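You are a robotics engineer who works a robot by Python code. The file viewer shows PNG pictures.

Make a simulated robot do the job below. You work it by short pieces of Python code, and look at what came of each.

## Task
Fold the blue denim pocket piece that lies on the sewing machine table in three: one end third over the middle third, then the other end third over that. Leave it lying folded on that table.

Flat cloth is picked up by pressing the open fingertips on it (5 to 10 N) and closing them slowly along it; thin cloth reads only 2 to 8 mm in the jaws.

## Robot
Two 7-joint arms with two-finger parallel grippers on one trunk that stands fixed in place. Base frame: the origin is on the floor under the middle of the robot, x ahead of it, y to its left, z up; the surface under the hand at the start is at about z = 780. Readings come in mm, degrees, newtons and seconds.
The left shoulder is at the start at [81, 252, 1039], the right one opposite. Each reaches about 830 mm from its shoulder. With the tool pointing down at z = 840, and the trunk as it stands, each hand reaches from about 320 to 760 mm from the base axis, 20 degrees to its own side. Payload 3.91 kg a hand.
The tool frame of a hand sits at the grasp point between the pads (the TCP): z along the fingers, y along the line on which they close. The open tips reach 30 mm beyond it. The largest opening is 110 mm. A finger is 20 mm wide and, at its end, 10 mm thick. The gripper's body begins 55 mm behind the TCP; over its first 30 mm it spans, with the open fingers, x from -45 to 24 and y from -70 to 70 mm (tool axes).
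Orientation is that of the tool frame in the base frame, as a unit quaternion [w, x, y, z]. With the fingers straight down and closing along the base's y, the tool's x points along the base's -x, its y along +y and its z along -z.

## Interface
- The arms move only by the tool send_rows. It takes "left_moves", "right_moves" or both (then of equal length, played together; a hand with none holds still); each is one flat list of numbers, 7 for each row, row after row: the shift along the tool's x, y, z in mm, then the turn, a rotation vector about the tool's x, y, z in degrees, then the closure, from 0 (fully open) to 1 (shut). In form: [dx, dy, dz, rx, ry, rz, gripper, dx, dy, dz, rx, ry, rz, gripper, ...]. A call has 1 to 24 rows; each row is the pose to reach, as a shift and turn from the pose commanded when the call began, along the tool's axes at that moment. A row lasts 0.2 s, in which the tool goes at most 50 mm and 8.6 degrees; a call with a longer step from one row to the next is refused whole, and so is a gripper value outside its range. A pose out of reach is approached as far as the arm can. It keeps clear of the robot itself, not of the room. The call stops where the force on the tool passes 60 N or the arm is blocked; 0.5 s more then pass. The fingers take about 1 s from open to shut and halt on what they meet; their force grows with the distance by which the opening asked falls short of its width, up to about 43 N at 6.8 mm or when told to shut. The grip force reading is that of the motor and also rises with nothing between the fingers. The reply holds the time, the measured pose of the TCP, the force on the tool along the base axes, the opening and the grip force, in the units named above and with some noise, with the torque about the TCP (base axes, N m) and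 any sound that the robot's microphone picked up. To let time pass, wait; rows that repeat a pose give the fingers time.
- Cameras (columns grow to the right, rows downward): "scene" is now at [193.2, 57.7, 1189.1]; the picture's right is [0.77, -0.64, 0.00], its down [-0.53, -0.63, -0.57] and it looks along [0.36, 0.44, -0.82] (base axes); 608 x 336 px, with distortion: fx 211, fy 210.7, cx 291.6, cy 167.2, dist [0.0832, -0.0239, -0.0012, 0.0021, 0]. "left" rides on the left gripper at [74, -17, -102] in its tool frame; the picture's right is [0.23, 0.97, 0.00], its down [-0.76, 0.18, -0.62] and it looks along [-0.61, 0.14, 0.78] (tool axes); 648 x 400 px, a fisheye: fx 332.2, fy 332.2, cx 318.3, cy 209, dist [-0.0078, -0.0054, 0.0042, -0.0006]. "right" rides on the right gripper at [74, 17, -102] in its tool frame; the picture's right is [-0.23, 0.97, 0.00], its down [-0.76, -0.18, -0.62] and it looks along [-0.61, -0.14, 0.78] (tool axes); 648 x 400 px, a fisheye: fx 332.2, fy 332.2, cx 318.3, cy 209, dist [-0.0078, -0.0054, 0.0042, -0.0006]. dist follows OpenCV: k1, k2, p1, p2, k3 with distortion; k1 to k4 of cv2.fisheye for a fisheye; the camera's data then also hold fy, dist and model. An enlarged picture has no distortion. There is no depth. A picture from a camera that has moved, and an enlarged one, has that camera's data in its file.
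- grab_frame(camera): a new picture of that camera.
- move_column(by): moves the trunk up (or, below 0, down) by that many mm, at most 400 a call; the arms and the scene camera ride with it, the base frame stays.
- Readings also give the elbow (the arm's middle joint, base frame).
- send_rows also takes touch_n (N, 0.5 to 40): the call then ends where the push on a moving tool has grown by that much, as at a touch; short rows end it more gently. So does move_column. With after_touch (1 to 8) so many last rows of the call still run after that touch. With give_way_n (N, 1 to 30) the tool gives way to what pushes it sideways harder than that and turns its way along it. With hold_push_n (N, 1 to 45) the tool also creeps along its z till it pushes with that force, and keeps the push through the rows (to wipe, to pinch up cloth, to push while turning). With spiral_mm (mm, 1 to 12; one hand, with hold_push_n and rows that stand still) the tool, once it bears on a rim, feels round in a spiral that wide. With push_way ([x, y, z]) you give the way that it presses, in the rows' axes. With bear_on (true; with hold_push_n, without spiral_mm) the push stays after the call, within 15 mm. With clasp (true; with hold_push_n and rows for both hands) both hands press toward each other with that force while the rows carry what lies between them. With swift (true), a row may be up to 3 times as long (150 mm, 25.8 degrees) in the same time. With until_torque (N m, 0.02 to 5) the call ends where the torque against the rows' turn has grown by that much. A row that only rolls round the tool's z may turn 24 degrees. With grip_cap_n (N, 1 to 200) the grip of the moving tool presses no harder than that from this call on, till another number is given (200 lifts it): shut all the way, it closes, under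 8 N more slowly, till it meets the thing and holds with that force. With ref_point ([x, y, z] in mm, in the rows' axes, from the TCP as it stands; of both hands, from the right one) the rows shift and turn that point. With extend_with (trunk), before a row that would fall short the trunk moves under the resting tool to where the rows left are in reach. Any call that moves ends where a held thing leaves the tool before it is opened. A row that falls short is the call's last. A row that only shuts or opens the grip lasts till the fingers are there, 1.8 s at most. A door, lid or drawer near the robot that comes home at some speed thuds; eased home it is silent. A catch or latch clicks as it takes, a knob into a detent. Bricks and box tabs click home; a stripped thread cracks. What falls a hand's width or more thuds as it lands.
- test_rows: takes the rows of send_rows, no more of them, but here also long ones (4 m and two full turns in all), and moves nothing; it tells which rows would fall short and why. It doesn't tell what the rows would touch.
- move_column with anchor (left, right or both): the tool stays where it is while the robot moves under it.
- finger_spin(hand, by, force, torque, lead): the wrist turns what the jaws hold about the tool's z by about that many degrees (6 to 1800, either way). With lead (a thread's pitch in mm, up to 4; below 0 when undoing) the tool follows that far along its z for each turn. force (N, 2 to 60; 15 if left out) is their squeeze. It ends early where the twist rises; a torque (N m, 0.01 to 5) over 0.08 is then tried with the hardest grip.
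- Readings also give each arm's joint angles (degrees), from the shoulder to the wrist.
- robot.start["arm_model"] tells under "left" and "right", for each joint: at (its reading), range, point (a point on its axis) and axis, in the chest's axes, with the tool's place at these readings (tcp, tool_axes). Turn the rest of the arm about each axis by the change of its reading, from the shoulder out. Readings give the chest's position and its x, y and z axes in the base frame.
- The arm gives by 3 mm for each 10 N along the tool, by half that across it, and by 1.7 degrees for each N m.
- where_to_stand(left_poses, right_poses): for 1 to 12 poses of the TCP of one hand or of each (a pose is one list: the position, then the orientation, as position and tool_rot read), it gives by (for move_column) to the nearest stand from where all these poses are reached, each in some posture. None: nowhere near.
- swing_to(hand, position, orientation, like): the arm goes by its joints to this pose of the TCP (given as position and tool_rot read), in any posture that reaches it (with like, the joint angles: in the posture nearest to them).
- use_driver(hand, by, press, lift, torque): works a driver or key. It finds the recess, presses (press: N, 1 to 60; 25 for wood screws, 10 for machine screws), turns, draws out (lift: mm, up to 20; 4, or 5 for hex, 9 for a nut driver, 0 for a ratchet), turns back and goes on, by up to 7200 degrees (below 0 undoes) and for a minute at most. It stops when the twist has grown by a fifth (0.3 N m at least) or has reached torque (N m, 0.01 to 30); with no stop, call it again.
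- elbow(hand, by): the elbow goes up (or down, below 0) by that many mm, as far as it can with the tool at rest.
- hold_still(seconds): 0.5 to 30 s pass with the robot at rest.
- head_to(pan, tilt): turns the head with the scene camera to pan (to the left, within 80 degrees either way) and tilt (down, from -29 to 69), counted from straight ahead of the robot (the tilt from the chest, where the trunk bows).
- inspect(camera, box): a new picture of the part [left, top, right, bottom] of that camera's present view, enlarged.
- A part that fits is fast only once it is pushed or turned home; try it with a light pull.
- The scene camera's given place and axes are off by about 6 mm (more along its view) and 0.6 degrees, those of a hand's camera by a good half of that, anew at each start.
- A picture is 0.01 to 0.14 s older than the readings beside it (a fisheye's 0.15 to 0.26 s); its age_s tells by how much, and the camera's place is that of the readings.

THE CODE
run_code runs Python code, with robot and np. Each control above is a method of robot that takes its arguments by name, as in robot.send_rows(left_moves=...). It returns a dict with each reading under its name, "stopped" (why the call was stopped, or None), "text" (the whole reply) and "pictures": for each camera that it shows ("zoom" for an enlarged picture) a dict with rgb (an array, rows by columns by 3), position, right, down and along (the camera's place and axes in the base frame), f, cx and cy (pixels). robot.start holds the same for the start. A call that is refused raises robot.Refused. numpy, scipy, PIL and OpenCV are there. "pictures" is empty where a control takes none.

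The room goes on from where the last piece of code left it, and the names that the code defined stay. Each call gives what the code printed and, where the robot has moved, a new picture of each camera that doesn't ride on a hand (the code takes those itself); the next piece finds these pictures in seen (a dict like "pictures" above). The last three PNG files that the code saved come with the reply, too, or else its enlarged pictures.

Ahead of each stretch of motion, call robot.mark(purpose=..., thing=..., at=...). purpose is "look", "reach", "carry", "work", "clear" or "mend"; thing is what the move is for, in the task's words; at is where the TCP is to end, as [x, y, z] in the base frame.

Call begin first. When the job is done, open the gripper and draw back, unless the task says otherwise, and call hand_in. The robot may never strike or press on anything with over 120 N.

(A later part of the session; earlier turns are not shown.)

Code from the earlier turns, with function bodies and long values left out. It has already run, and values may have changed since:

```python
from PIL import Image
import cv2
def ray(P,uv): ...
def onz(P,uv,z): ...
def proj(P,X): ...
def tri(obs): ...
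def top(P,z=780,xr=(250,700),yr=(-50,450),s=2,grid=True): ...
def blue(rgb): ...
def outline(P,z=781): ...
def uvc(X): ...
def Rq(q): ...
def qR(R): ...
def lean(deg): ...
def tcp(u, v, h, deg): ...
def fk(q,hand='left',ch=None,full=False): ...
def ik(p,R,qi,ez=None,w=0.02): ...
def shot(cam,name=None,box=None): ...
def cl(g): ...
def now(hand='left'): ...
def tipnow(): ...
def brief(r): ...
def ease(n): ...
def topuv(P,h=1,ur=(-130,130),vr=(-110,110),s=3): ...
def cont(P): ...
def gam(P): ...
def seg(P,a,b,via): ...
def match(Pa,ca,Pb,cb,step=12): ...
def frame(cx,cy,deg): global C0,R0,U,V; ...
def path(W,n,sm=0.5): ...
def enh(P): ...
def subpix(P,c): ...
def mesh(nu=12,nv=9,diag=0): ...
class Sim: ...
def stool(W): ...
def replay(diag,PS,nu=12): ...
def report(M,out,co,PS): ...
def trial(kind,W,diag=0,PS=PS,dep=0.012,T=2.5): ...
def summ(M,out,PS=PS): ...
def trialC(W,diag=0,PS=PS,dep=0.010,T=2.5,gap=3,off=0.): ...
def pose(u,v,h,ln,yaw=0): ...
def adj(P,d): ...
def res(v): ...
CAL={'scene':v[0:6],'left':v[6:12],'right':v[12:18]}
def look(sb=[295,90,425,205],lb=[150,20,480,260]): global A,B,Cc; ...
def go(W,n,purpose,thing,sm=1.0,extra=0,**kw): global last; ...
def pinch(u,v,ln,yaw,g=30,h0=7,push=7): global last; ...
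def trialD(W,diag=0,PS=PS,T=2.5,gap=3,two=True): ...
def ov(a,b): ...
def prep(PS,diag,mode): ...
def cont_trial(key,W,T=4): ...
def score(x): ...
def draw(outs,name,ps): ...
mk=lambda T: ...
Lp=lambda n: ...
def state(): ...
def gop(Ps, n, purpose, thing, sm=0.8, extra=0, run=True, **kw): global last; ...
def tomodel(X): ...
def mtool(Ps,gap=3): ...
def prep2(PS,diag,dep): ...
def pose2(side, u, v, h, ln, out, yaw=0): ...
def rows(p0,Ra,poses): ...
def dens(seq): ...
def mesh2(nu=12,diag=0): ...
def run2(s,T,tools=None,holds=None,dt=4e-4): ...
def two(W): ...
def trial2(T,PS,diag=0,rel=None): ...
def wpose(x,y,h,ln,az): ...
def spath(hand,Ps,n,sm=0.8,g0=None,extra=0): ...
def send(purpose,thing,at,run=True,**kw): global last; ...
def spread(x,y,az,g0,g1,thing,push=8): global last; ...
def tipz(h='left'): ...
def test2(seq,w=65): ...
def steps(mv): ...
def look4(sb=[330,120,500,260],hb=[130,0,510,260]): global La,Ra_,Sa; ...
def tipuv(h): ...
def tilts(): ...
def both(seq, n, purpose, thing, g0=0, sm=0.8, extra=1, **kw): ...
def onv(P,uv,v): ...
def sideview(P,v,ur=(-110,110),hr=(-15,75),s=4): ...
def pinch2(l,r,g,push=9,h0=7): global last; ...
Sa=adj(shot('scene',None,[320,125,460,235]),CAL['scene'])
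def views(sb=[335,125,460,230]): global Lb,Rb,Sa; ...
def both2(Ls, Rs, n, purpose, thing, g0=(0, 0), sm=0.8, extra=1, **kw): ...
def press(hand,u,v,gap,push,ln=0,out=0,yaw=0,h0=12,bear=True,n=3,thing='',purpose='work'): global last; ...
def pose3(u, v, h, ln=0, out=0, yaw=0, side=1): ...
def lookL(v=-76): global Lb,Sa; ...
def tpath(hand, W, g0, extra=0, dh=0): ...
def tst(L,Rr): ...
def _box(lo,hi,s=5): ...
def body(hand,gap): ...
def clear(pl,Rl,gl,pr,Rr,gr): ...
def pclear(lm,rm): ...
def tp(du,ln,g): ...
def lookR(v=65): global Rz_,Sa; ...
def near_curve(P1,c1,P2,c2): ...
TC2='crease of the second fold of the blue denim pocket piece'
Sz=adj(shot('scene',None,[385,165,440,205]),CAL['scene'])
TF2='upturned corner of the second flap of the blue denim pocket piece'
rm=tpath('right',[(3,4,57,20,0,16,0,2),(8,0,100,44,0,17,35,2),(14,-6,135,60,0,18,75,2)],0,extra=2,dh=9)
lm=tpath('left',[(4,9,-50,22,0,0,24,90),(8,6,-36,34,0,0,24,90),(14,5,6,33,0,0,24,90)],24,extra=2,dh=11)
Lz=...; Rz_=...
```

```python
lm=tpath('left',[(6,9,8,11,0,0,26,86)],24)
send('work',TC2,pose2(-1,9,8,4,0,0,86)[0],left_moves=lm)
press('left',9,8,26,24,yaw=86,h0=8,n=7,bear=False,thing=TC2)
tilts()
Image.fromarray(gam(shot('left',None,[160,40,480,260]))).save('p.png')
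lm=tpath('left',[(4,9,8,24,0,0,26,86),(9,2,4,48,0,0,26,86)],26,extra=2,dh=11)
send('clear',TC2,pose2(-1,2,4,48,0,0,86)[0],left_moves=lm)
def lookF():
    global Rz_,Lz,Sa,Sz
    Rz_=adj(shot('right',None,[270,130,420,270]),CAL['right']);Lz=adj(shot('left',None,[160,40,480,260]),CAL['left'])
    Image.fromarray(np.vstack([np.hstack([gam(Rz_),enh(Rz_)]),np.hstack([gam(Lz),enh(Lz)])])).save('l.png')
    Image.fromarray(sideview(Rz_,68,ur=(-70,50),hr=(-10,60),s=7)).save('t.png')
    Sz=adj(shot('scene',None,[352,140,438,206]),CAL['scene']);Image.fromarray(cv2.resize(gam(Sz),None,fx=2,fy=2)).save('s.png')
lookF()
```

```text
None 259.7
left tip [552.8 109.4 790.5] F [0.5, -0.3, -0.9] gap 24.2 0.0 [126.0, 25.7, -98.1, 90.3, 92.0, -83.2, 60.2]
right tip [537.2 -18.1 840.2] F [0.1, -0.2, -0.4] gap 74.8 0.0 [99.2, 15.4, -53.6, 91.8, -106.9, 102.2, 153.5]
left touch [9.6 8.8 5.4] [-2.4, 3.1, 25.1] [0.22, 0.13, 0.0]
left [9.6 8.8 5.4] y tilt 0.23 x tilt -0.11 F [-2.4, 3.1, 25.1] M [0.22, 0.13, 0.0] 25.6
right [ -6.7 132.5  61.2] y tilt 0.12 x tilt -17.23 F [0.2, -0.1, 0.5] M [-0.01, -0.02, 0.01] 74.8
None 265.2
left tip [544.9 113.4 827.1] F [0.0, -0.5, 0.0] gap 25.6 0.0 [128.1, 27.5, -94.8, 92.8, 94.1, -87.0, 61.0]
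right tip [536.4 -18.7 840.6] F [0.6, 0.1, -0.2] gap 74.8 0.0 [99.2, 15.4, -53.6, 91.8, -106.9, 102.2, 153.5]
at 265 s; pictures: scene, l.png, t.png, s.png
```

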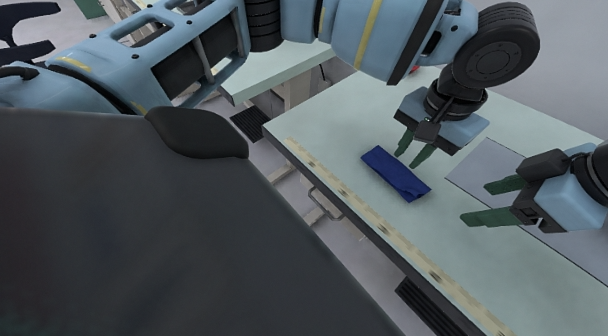

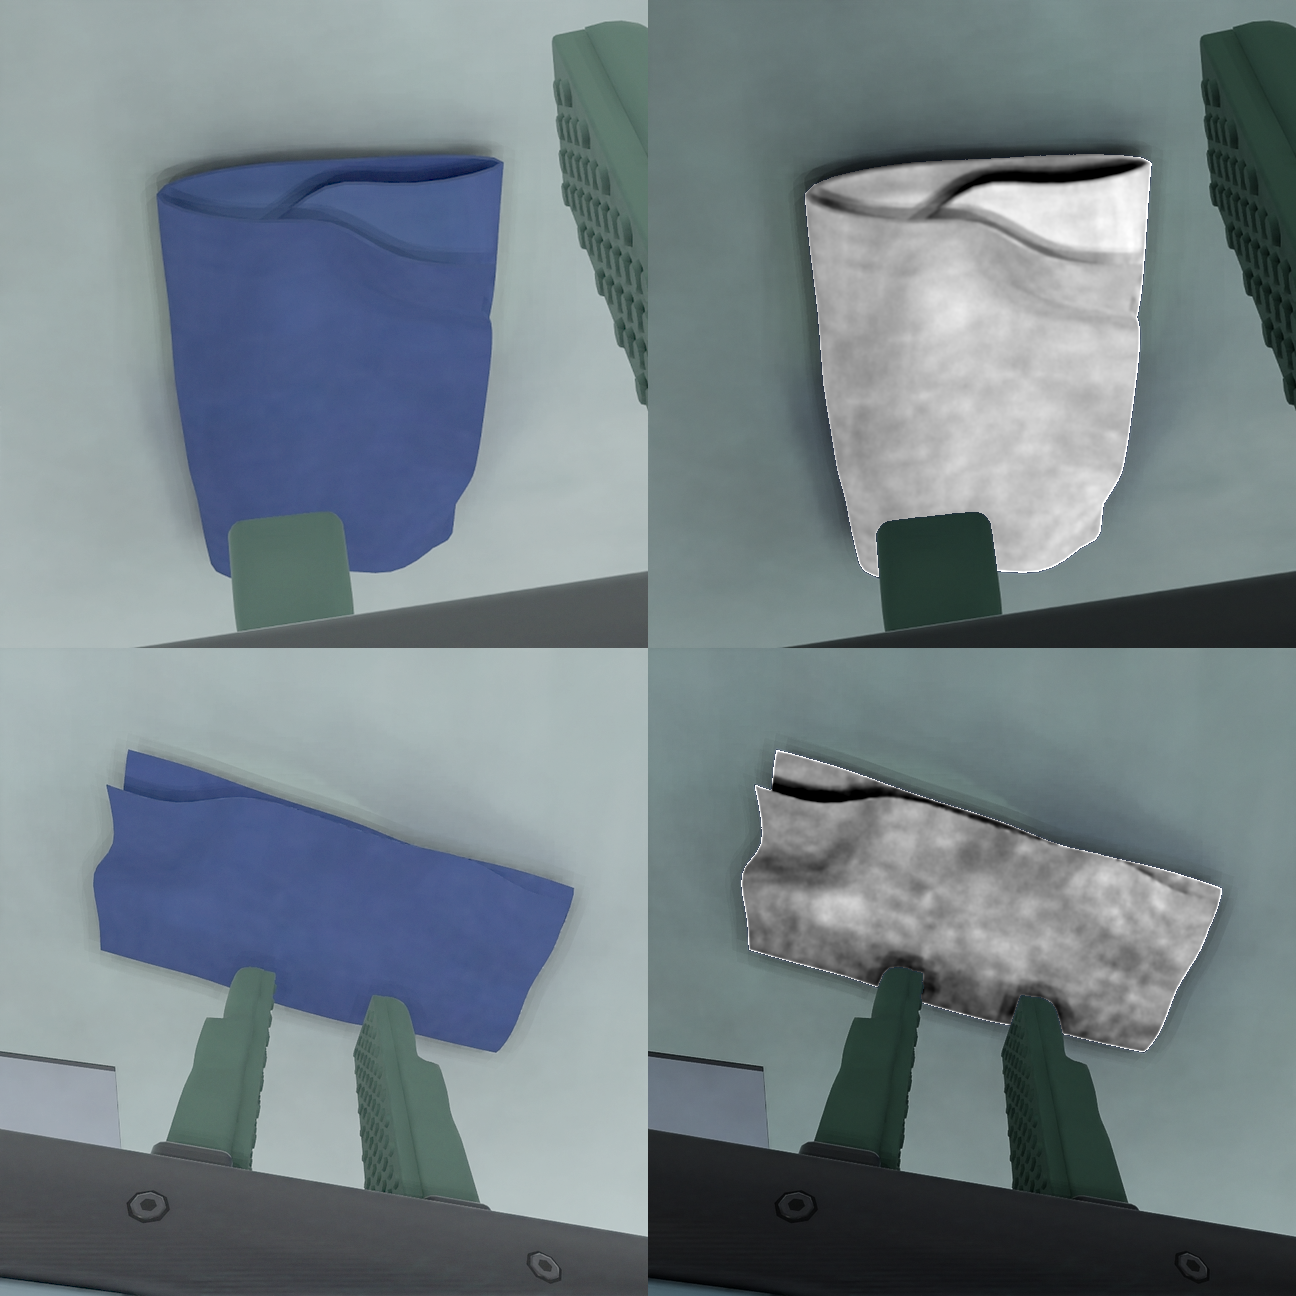

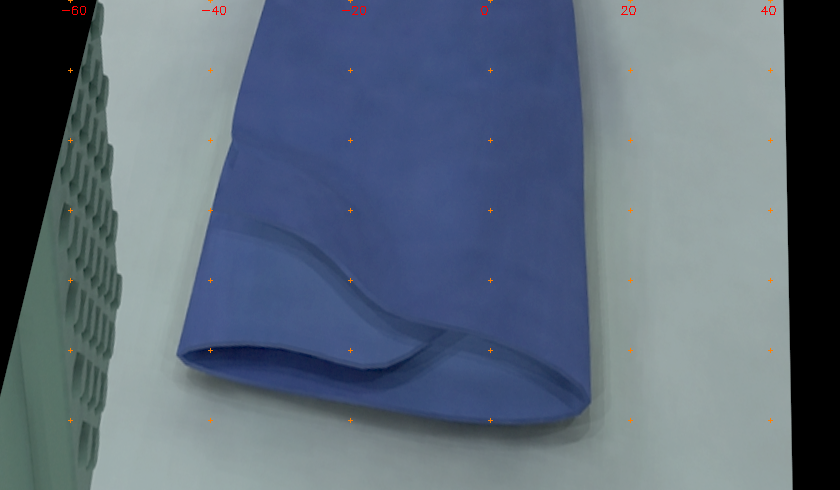

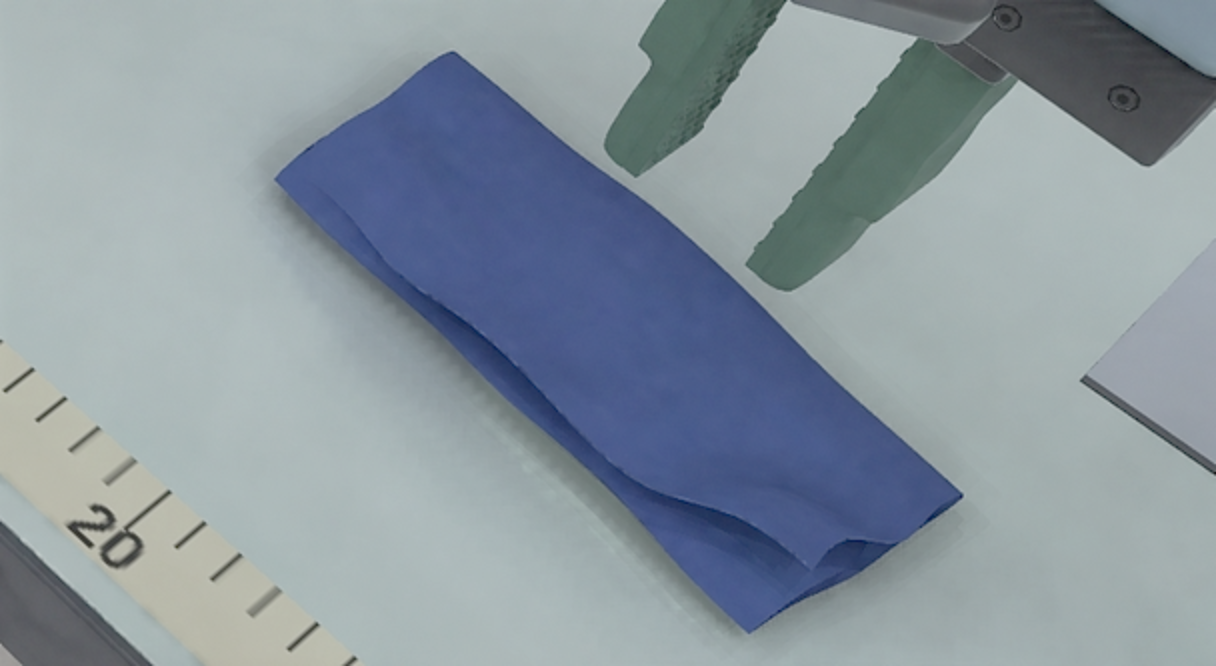

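```python
pts=dict(c1R=[(Sz,[750/2,632/2]),(Lz,[128,750-648]),(Rz_,[503,162])],
 flapR=[(Sz,[810/2,568/2]),(Lz,[106,785-648]),(Rz_,[489,264])],
 c2R=[(Sz,[963/2,495/2]),(Lz,[101,950-648]),(Rz_,[158,196])],
 c1L=[(Sz,[275/2,179/2]),(Lz,[574,888-648]),(Rz_,[452,536])],
 c2L=[(Sz,[454/2,52/2]),(Lz,[497,1052-648]),(Rz_,[215,572])])
Q={}
for nm,o in pts.items():
    X,e=tri(o);Q[nm]=X;print(nm,uvc(X).round(1),e)
print('width R',np.linalg.norm(Q['c1R']-Q['c2R']),'L',np.linalg.norm(Q['c1L']-Q['c2L']),'len',np.linalg.norm(Q['c1R']-Q['c1L']),np.linalg.norm(Q['c2R']-Q['c2L']))
# free edge and fold line of the top flap against the right camera's outline
edge_s=np.array([[350,215],[400,275],[470,325],[540,390],[610,462],[660,492],[735,513]])/2
edge_r=np.array([[456,506],[470,480],[479,455],[486,410],[491,360],[492,320],[487,290],[489,264]],float)
near_curve(Sz,edge_s,Rz_,edge_r)
fold_s=np.array([[500,92],[570,148],[640,197],[720,268],[810,355],[890,430]])/2
fold_r=np.array([[215,572],[203,525],[190,470],[176,385],[167,300],[158,196]],float)
print('fold');near_curve(Sz,fold_s,Rz_,fold_r)
```

```text
c1R [-46.2  67.2   7.7] [1.1, 1.0, 1.3]
flapR [-40.6  66.8  28.1] [1.3, 1.5, 1.8]
c2R [11.4 77.7 11.3] [0.6, 0.9, 1.0]
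c1L [-31.6 -67.    8.7] [1.3, 1.9, 1.9]
c2L [ 28.4 -63.8  11. ] [1.0, 1.5, 1.4]
width R 58.65206708180721 L 60.21811655088669 len 134.9773343296993 142.52335536612057
[-31.4 -48.9  12.1] [0.8, 0.8] 0
[-35.9 -31.6  13.3] [0.0, 0.0] 34
[-37.6 -12.9  16.9] [0.0, 0.0] 62
[-39.6   6.6  16.7] [0.0, 0.0] 93
[-41.2  26.2  14.5] [0.0, 0.0] 134
[-40.7  37.   16.3] [0.0, 0.0] 155
[-39.5  49.8  24.1] [0.0, 0.0] 160
fold
[ 29.  -50.8   8.1] [0.0, 0.0] 32
[ 27.1 -30.    8.6] [0.0, 0.0] 61
[ 25.1 -10.8  11. ] [0.1, 0.1] 83
[22.3 12.1 11. ] [0.1, 0.1] 109
[18.7 37.6  9.5] [0.1, 0.1] 146
[15.3 59.   9.2] [0.1, 0.1] 176
at 265 s; pictures: none, as the robot has not moved
```

```python
rm=tpath('right',[(7,-14,190,95,0,14,100,3),(14,-25,235,135,0,10,110,4)],75,extra=2)
lm=tpath('left',[(6,-20,34,46,0,0,8,86),(11,-34,58,32,0,0,0,86),(16,-41,62,11,0,0,0,86)],26)
print(steps(lm),steps(rm),pclear(lm,rm))
# height of the machine head is no concern here: the right hand stays at x<600
p,R=pose2(1,-25,235,135,0,10,4);B=R.apply(body('right',110))+p;print(B.min(0).round(),B.max(0).round())
if min(pclear(lm,rm))>12 and send('work',TF2,pose2(-1,-41,62,4,0,0,86)[0],left_moves=lm,right_moves=rm):
    press('left',-41,62,0,14,yaw=86,h0=8,n=6,bear=False,thing=TF2)
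    tilts()
    Lz=adj(shot('left',None,[230,60,550,280]),CAL['left']);Image.fromarray(np.hstack([gam(Lz),enh(Lz)])).save('p.png')
    lm=tpath('left',[(4,-41,62,22,0,0,0,86),(10,-30,40,62,0,0,24,86)],0,extra=2,dh=7)
    send('clear',TF2,pose2(-1,-30,40,62,0,0,86)[0],left_moves=lm)
    Lz=adj(shot('left',None,[200,90,520,290]),CAL['left']);Image.fromarray(np.hstack([gam(Lz),enh(Lz)])).save('l.png')
    Sz=adj(shot('scene',None,[352,140,438,206]),CAL['scene']);Image.fromarray(cv2.resize(gam(Sz),None,fx=2,fy=2)).save('s.png')
```

```text
(np.float64(8.4), np.float64(0.1)) (np.float64(12.2), np.float64(0.8)) [42.5, 43.3, 44.6, 46.7, 50.2, 54.6, 58.6, 62.9, 69.7, 78.6, 85.6, 89.1, 91.8, 92.4, 91.9, 91.7]
[ 447. -246.  912.] [ 590.  -87. 1174.]
None 268.7
left tip [502.5  52.7 790.5] F [0.5, -0.7, 0.1] gap 0.3 33.8 [125.8, 21.2, -97.6, 97.9, 91.1, -82.5, 72.5]
right tip [ 518.8 -118.4  914.9] F [0.0, 0.1, 0.0] gap 107.6 0.0 [119.5, 33.2, -68.4, 100.1, -85.9, 100.0, 153.6]
left touch [-42.1  62.6   2.5] [-2.0, 1.1, 14.0] [0.09, -0.08, 0.01]
left [-42.1  62.6   2.5] y tilt 0.24 x tilt -0.34 F [-2.0, 1.1, 14.0] M [0.09, -0.08, 0.01] 0.3
right [-25.8 232.9 135.6] y tilt -0.81 x tilt -10.31 F [-0.4, -0.5, 0.3] M [-0.04, 0.0, 0.03] 107.6
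None 274.4
left tip [513.7  76.7 843.2] F [0.0, 0.5, 0.3] gap 24.0 0.1 [129.4, 24.4, -93.3, 97.3, 95.4, -88.4, 68.6]
right tip [ 519.4 -119.   916.7] F [-0.4, -0.3, -0.4] gap 107.6 0.0 [119.5, 33.2, -68.4, 100.1, -85.9, 100.0, 153.6]
at 274 s; pictures: scene, p.png, l.png, s.png
```

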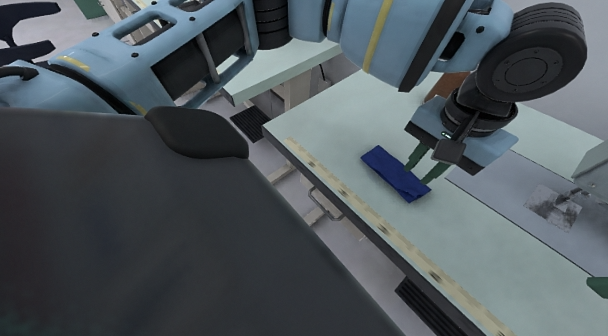

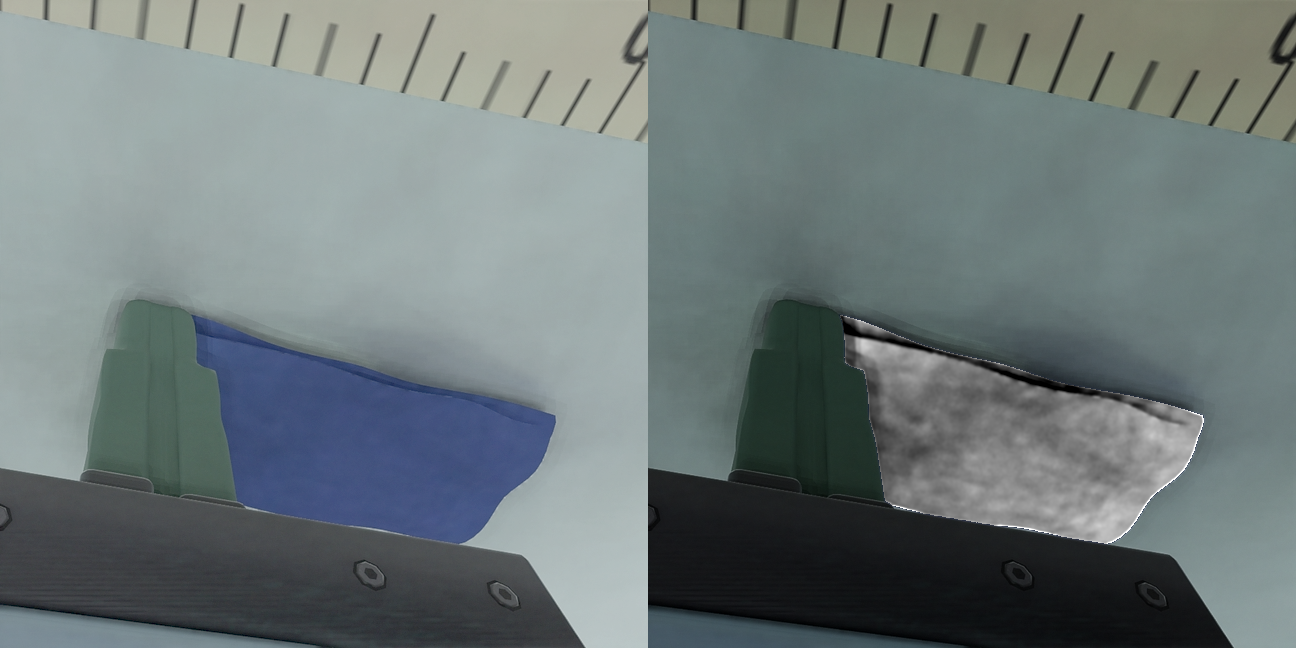

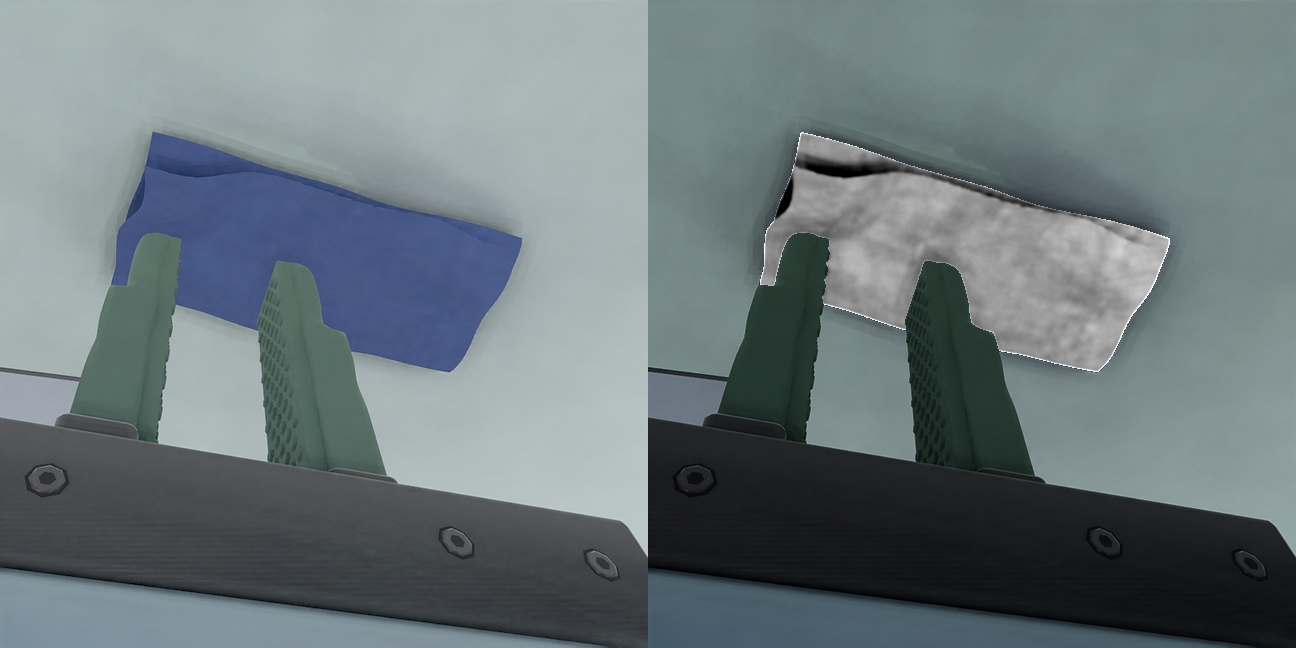

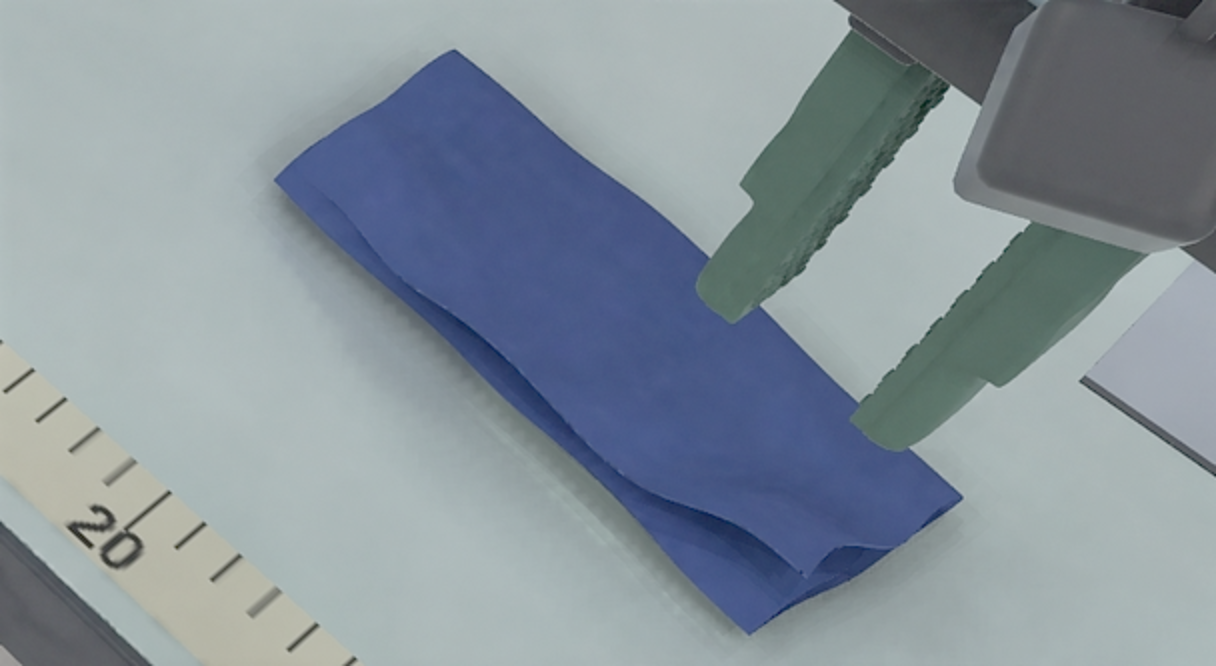

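```python
lm=tpath('left',[(7,-34,-30,110,0,0,75,86),(15,-40,-130,150,0,0,110,86)],24,extra=1)
print(steps(lm))
send('clear','blue denim pocket piece',pose2(-1,-40,-130,150,0,0,86)[0],left_moves=lm)
S1=adj(shot('scene',None,[352,140,438,206]),CAL['scene'])
last=robot.hold_still(seconds=4)
Sz=adj(shot('scene',None,[352,140,438,206]),CAL['scene']);Image.fromarray(cv2.resize(gam(Sz),None,fx=2,fy=2)).save('s.png')
m1=blue(S1['rgb'])>.35;m2=blue(Sz['rgb'])>.35;print('outline change px',(m1^m2).sum(),'of',m2.sum())
Lf=adj(shot('left'),CAL['left']);Rf=adj(shot('right'),CAL['right']);Image.fromarray(np.hstack([gam(Lf),gam(Rf)])).save('l.png')
Image.fromarray(np.hstack([cv2.resize(robot.start['pictures']['scene']['rgb'],None,fx=1,fy=1),shot('scene')['rgb']])).save('a.png')
print(last['text'])
```

```text
(np.float64(17.9), np.float64(0.1))
None 277.9
left tip [503.9 246.3 930.7] F [0.8, 0.4, 0.1] gap 109.3 0.0 [138.1, 49.1, -89.5, 105.0, 102.2, -98.4, 53.0]
right tip [ 519.4 -119.   916.7] F [-0.8, -0.3, -0.2] gap 107.6 0.0 [119.6, 33.2, -68.3, 100.1, -85.8, 100.1, 153.7]
outline change px 53 of 39990
time_s: 281.9
left_position: [503.6, 246.1, 960.6]
left_tool_rot: [0.001, 0.034, 0.999, -0.001]
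left_contact_force: [-0.1, 0.8, -0.5]
left_mean force: [0.07, -0.04, -0.03]
left_moment: [-0.03, 0.01, -0.02]
left_finger_gap: 109.3
left_grip_force: 0.0
left_joint angles: [138.1, 49.1, -89.5, 105.0, 102.2, -98.4, 53.0]
left_elbow: [315.0, 481.5, 1096.6]
right_position: [519.4, -124.5, 946.2]
right_tool_rot: [-0.067, 0.727, -0.681, -0.062]
right_contact_force: [0.9, 0.1, 0.2]
right_mean force: [0.05, -0.14, 0.1]
right_moment: [-0.01, -0.03, -0.02]
right_finger_gap: 107.6
right_grip_force: 0.1
right_joint angles: [119.6, 33.2, -68.3, 100.1, -85.8, 100.1, 153.7]
right_elbow: [372.8, -410.6, 1030.3]
trunk travel left (down, up): [-300.0, 214.0]
chest position: [63.8, -0.5, 1049.0]
chest axes: [[0.8324, 0.0, -0.5541], [0.0, 1.0, 0.0], [0.5541, 0.0, 0.8324]]
head pan, tilt: [50.2, 55.4]
at 282 s; pictures: scene, s.png, l.png, a.png
```

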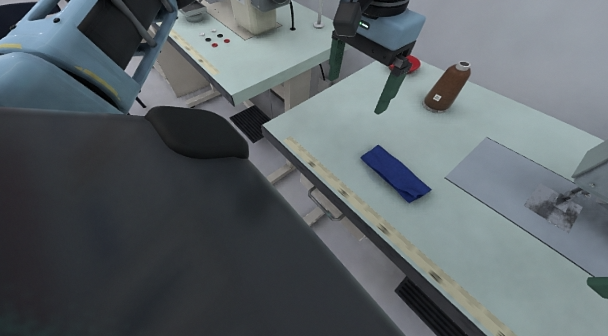

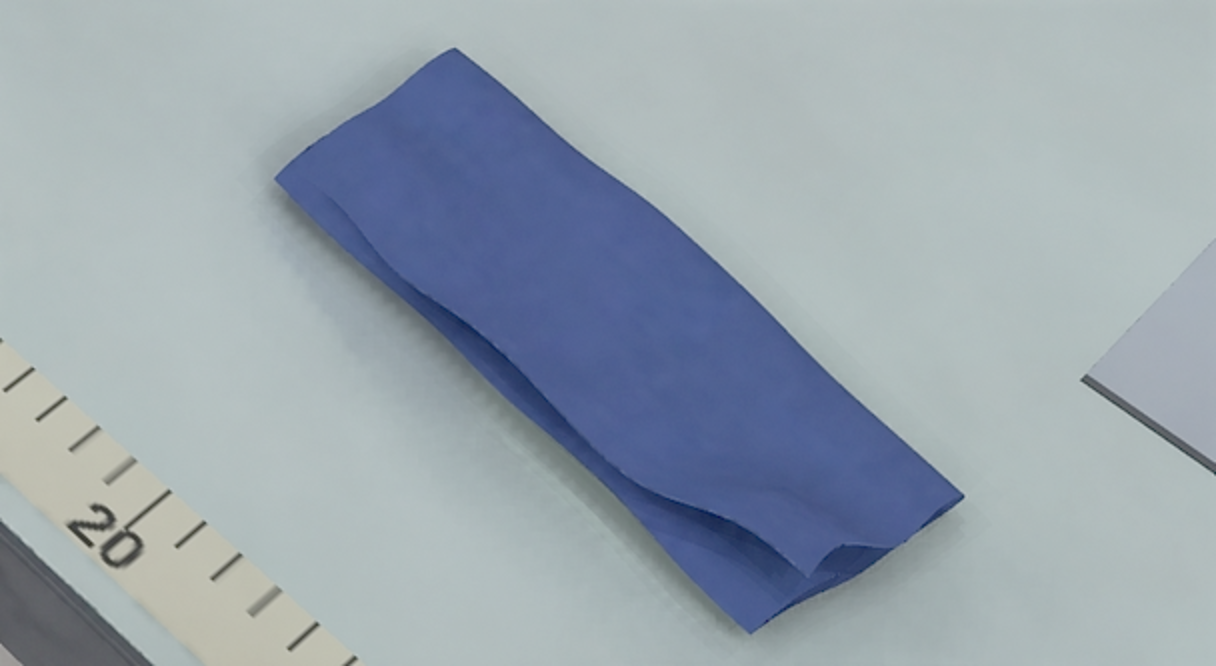

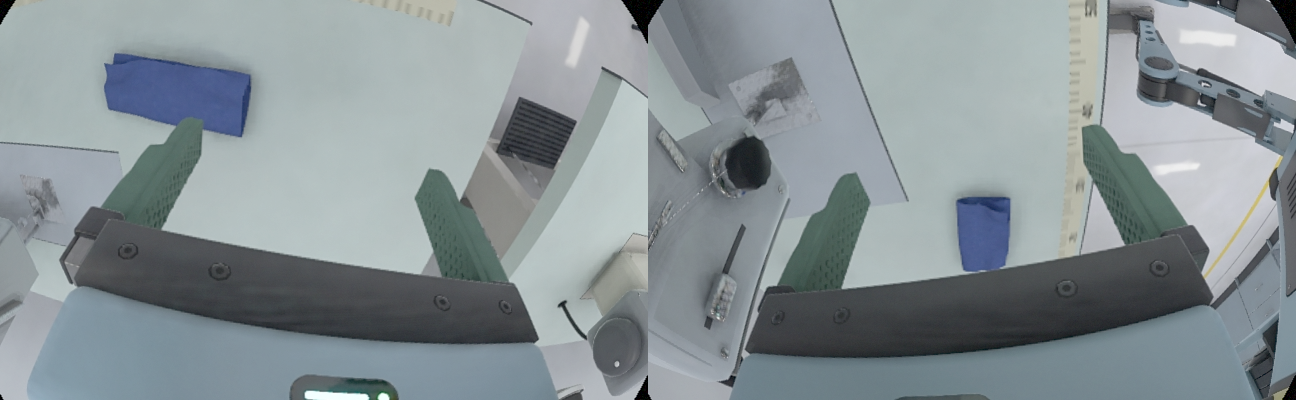

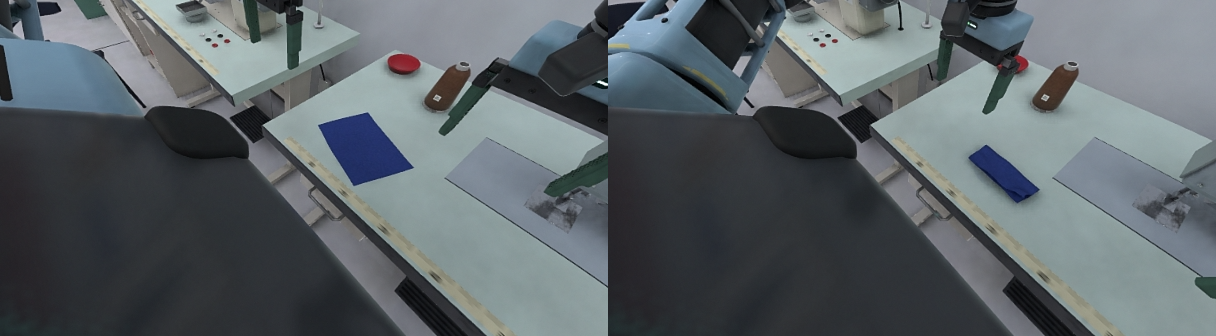

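```python
A=shot('left',None,[195,55,275,145]);B=shot('right',None,[295,175,375,255])
Image.fromarray(np.vstack([np.hstack([gam(A),enh(A)]),np.hstack([gam(B),enh(B)])])).save('l.png')
```

```text
at 282 s; pictures: l.png
```

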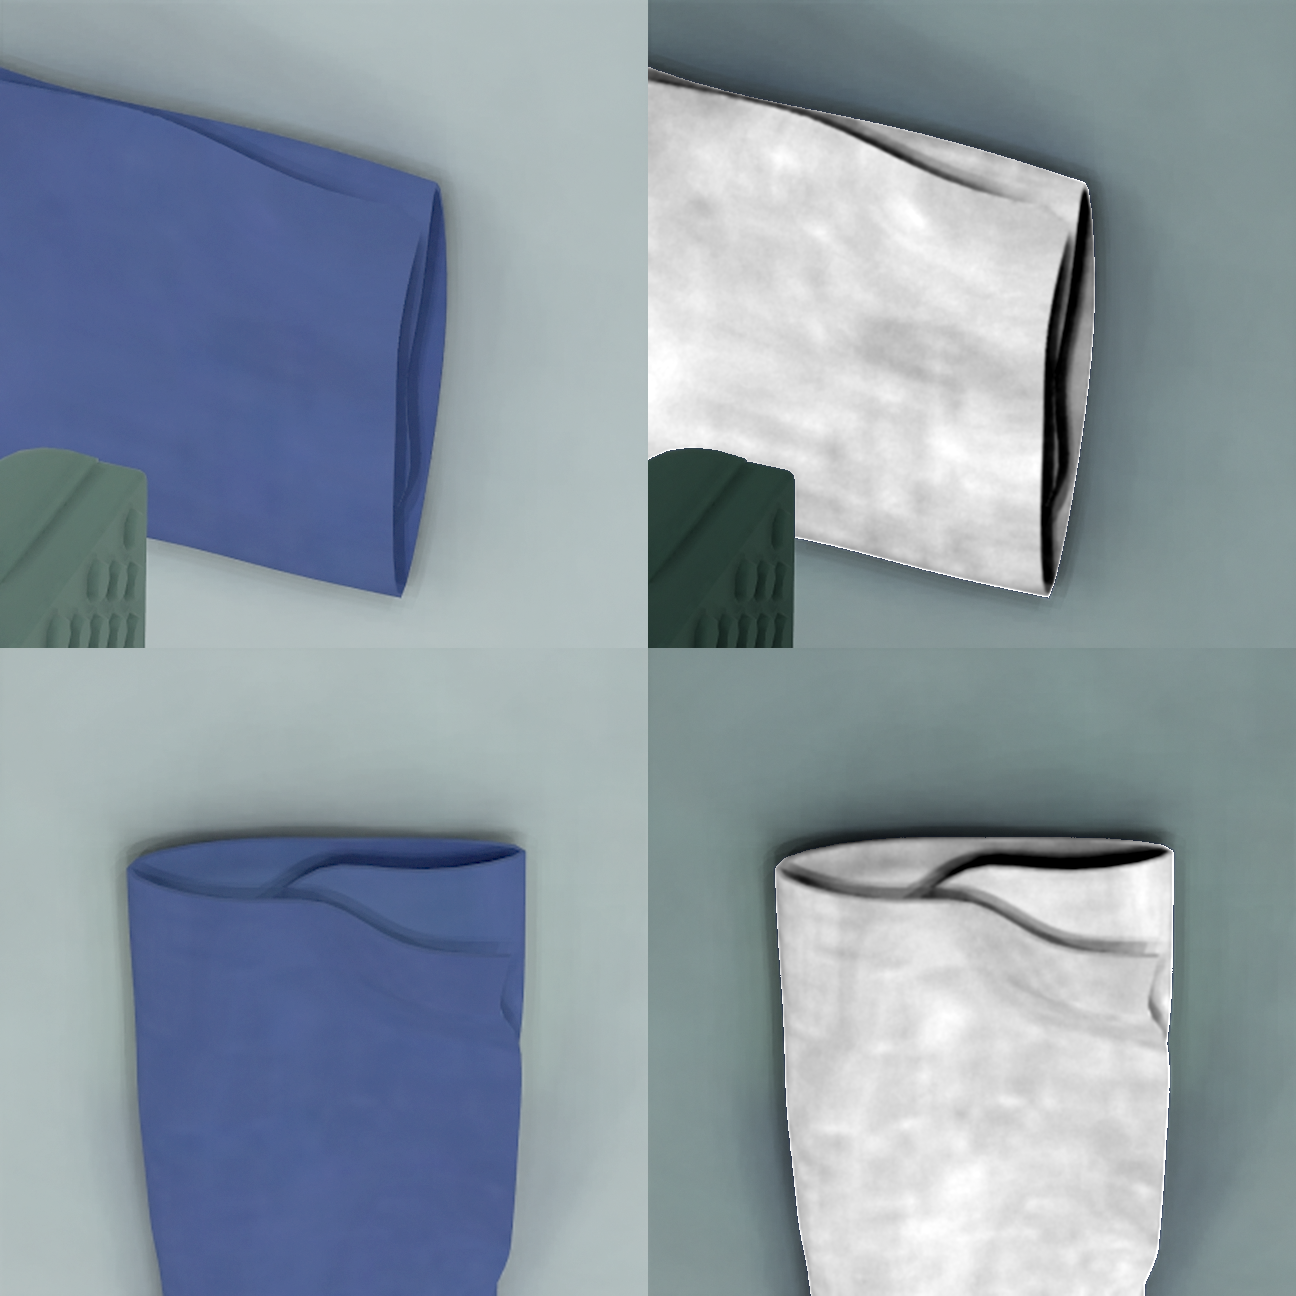

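Request:
hand_in()

```text
Handed in.
```

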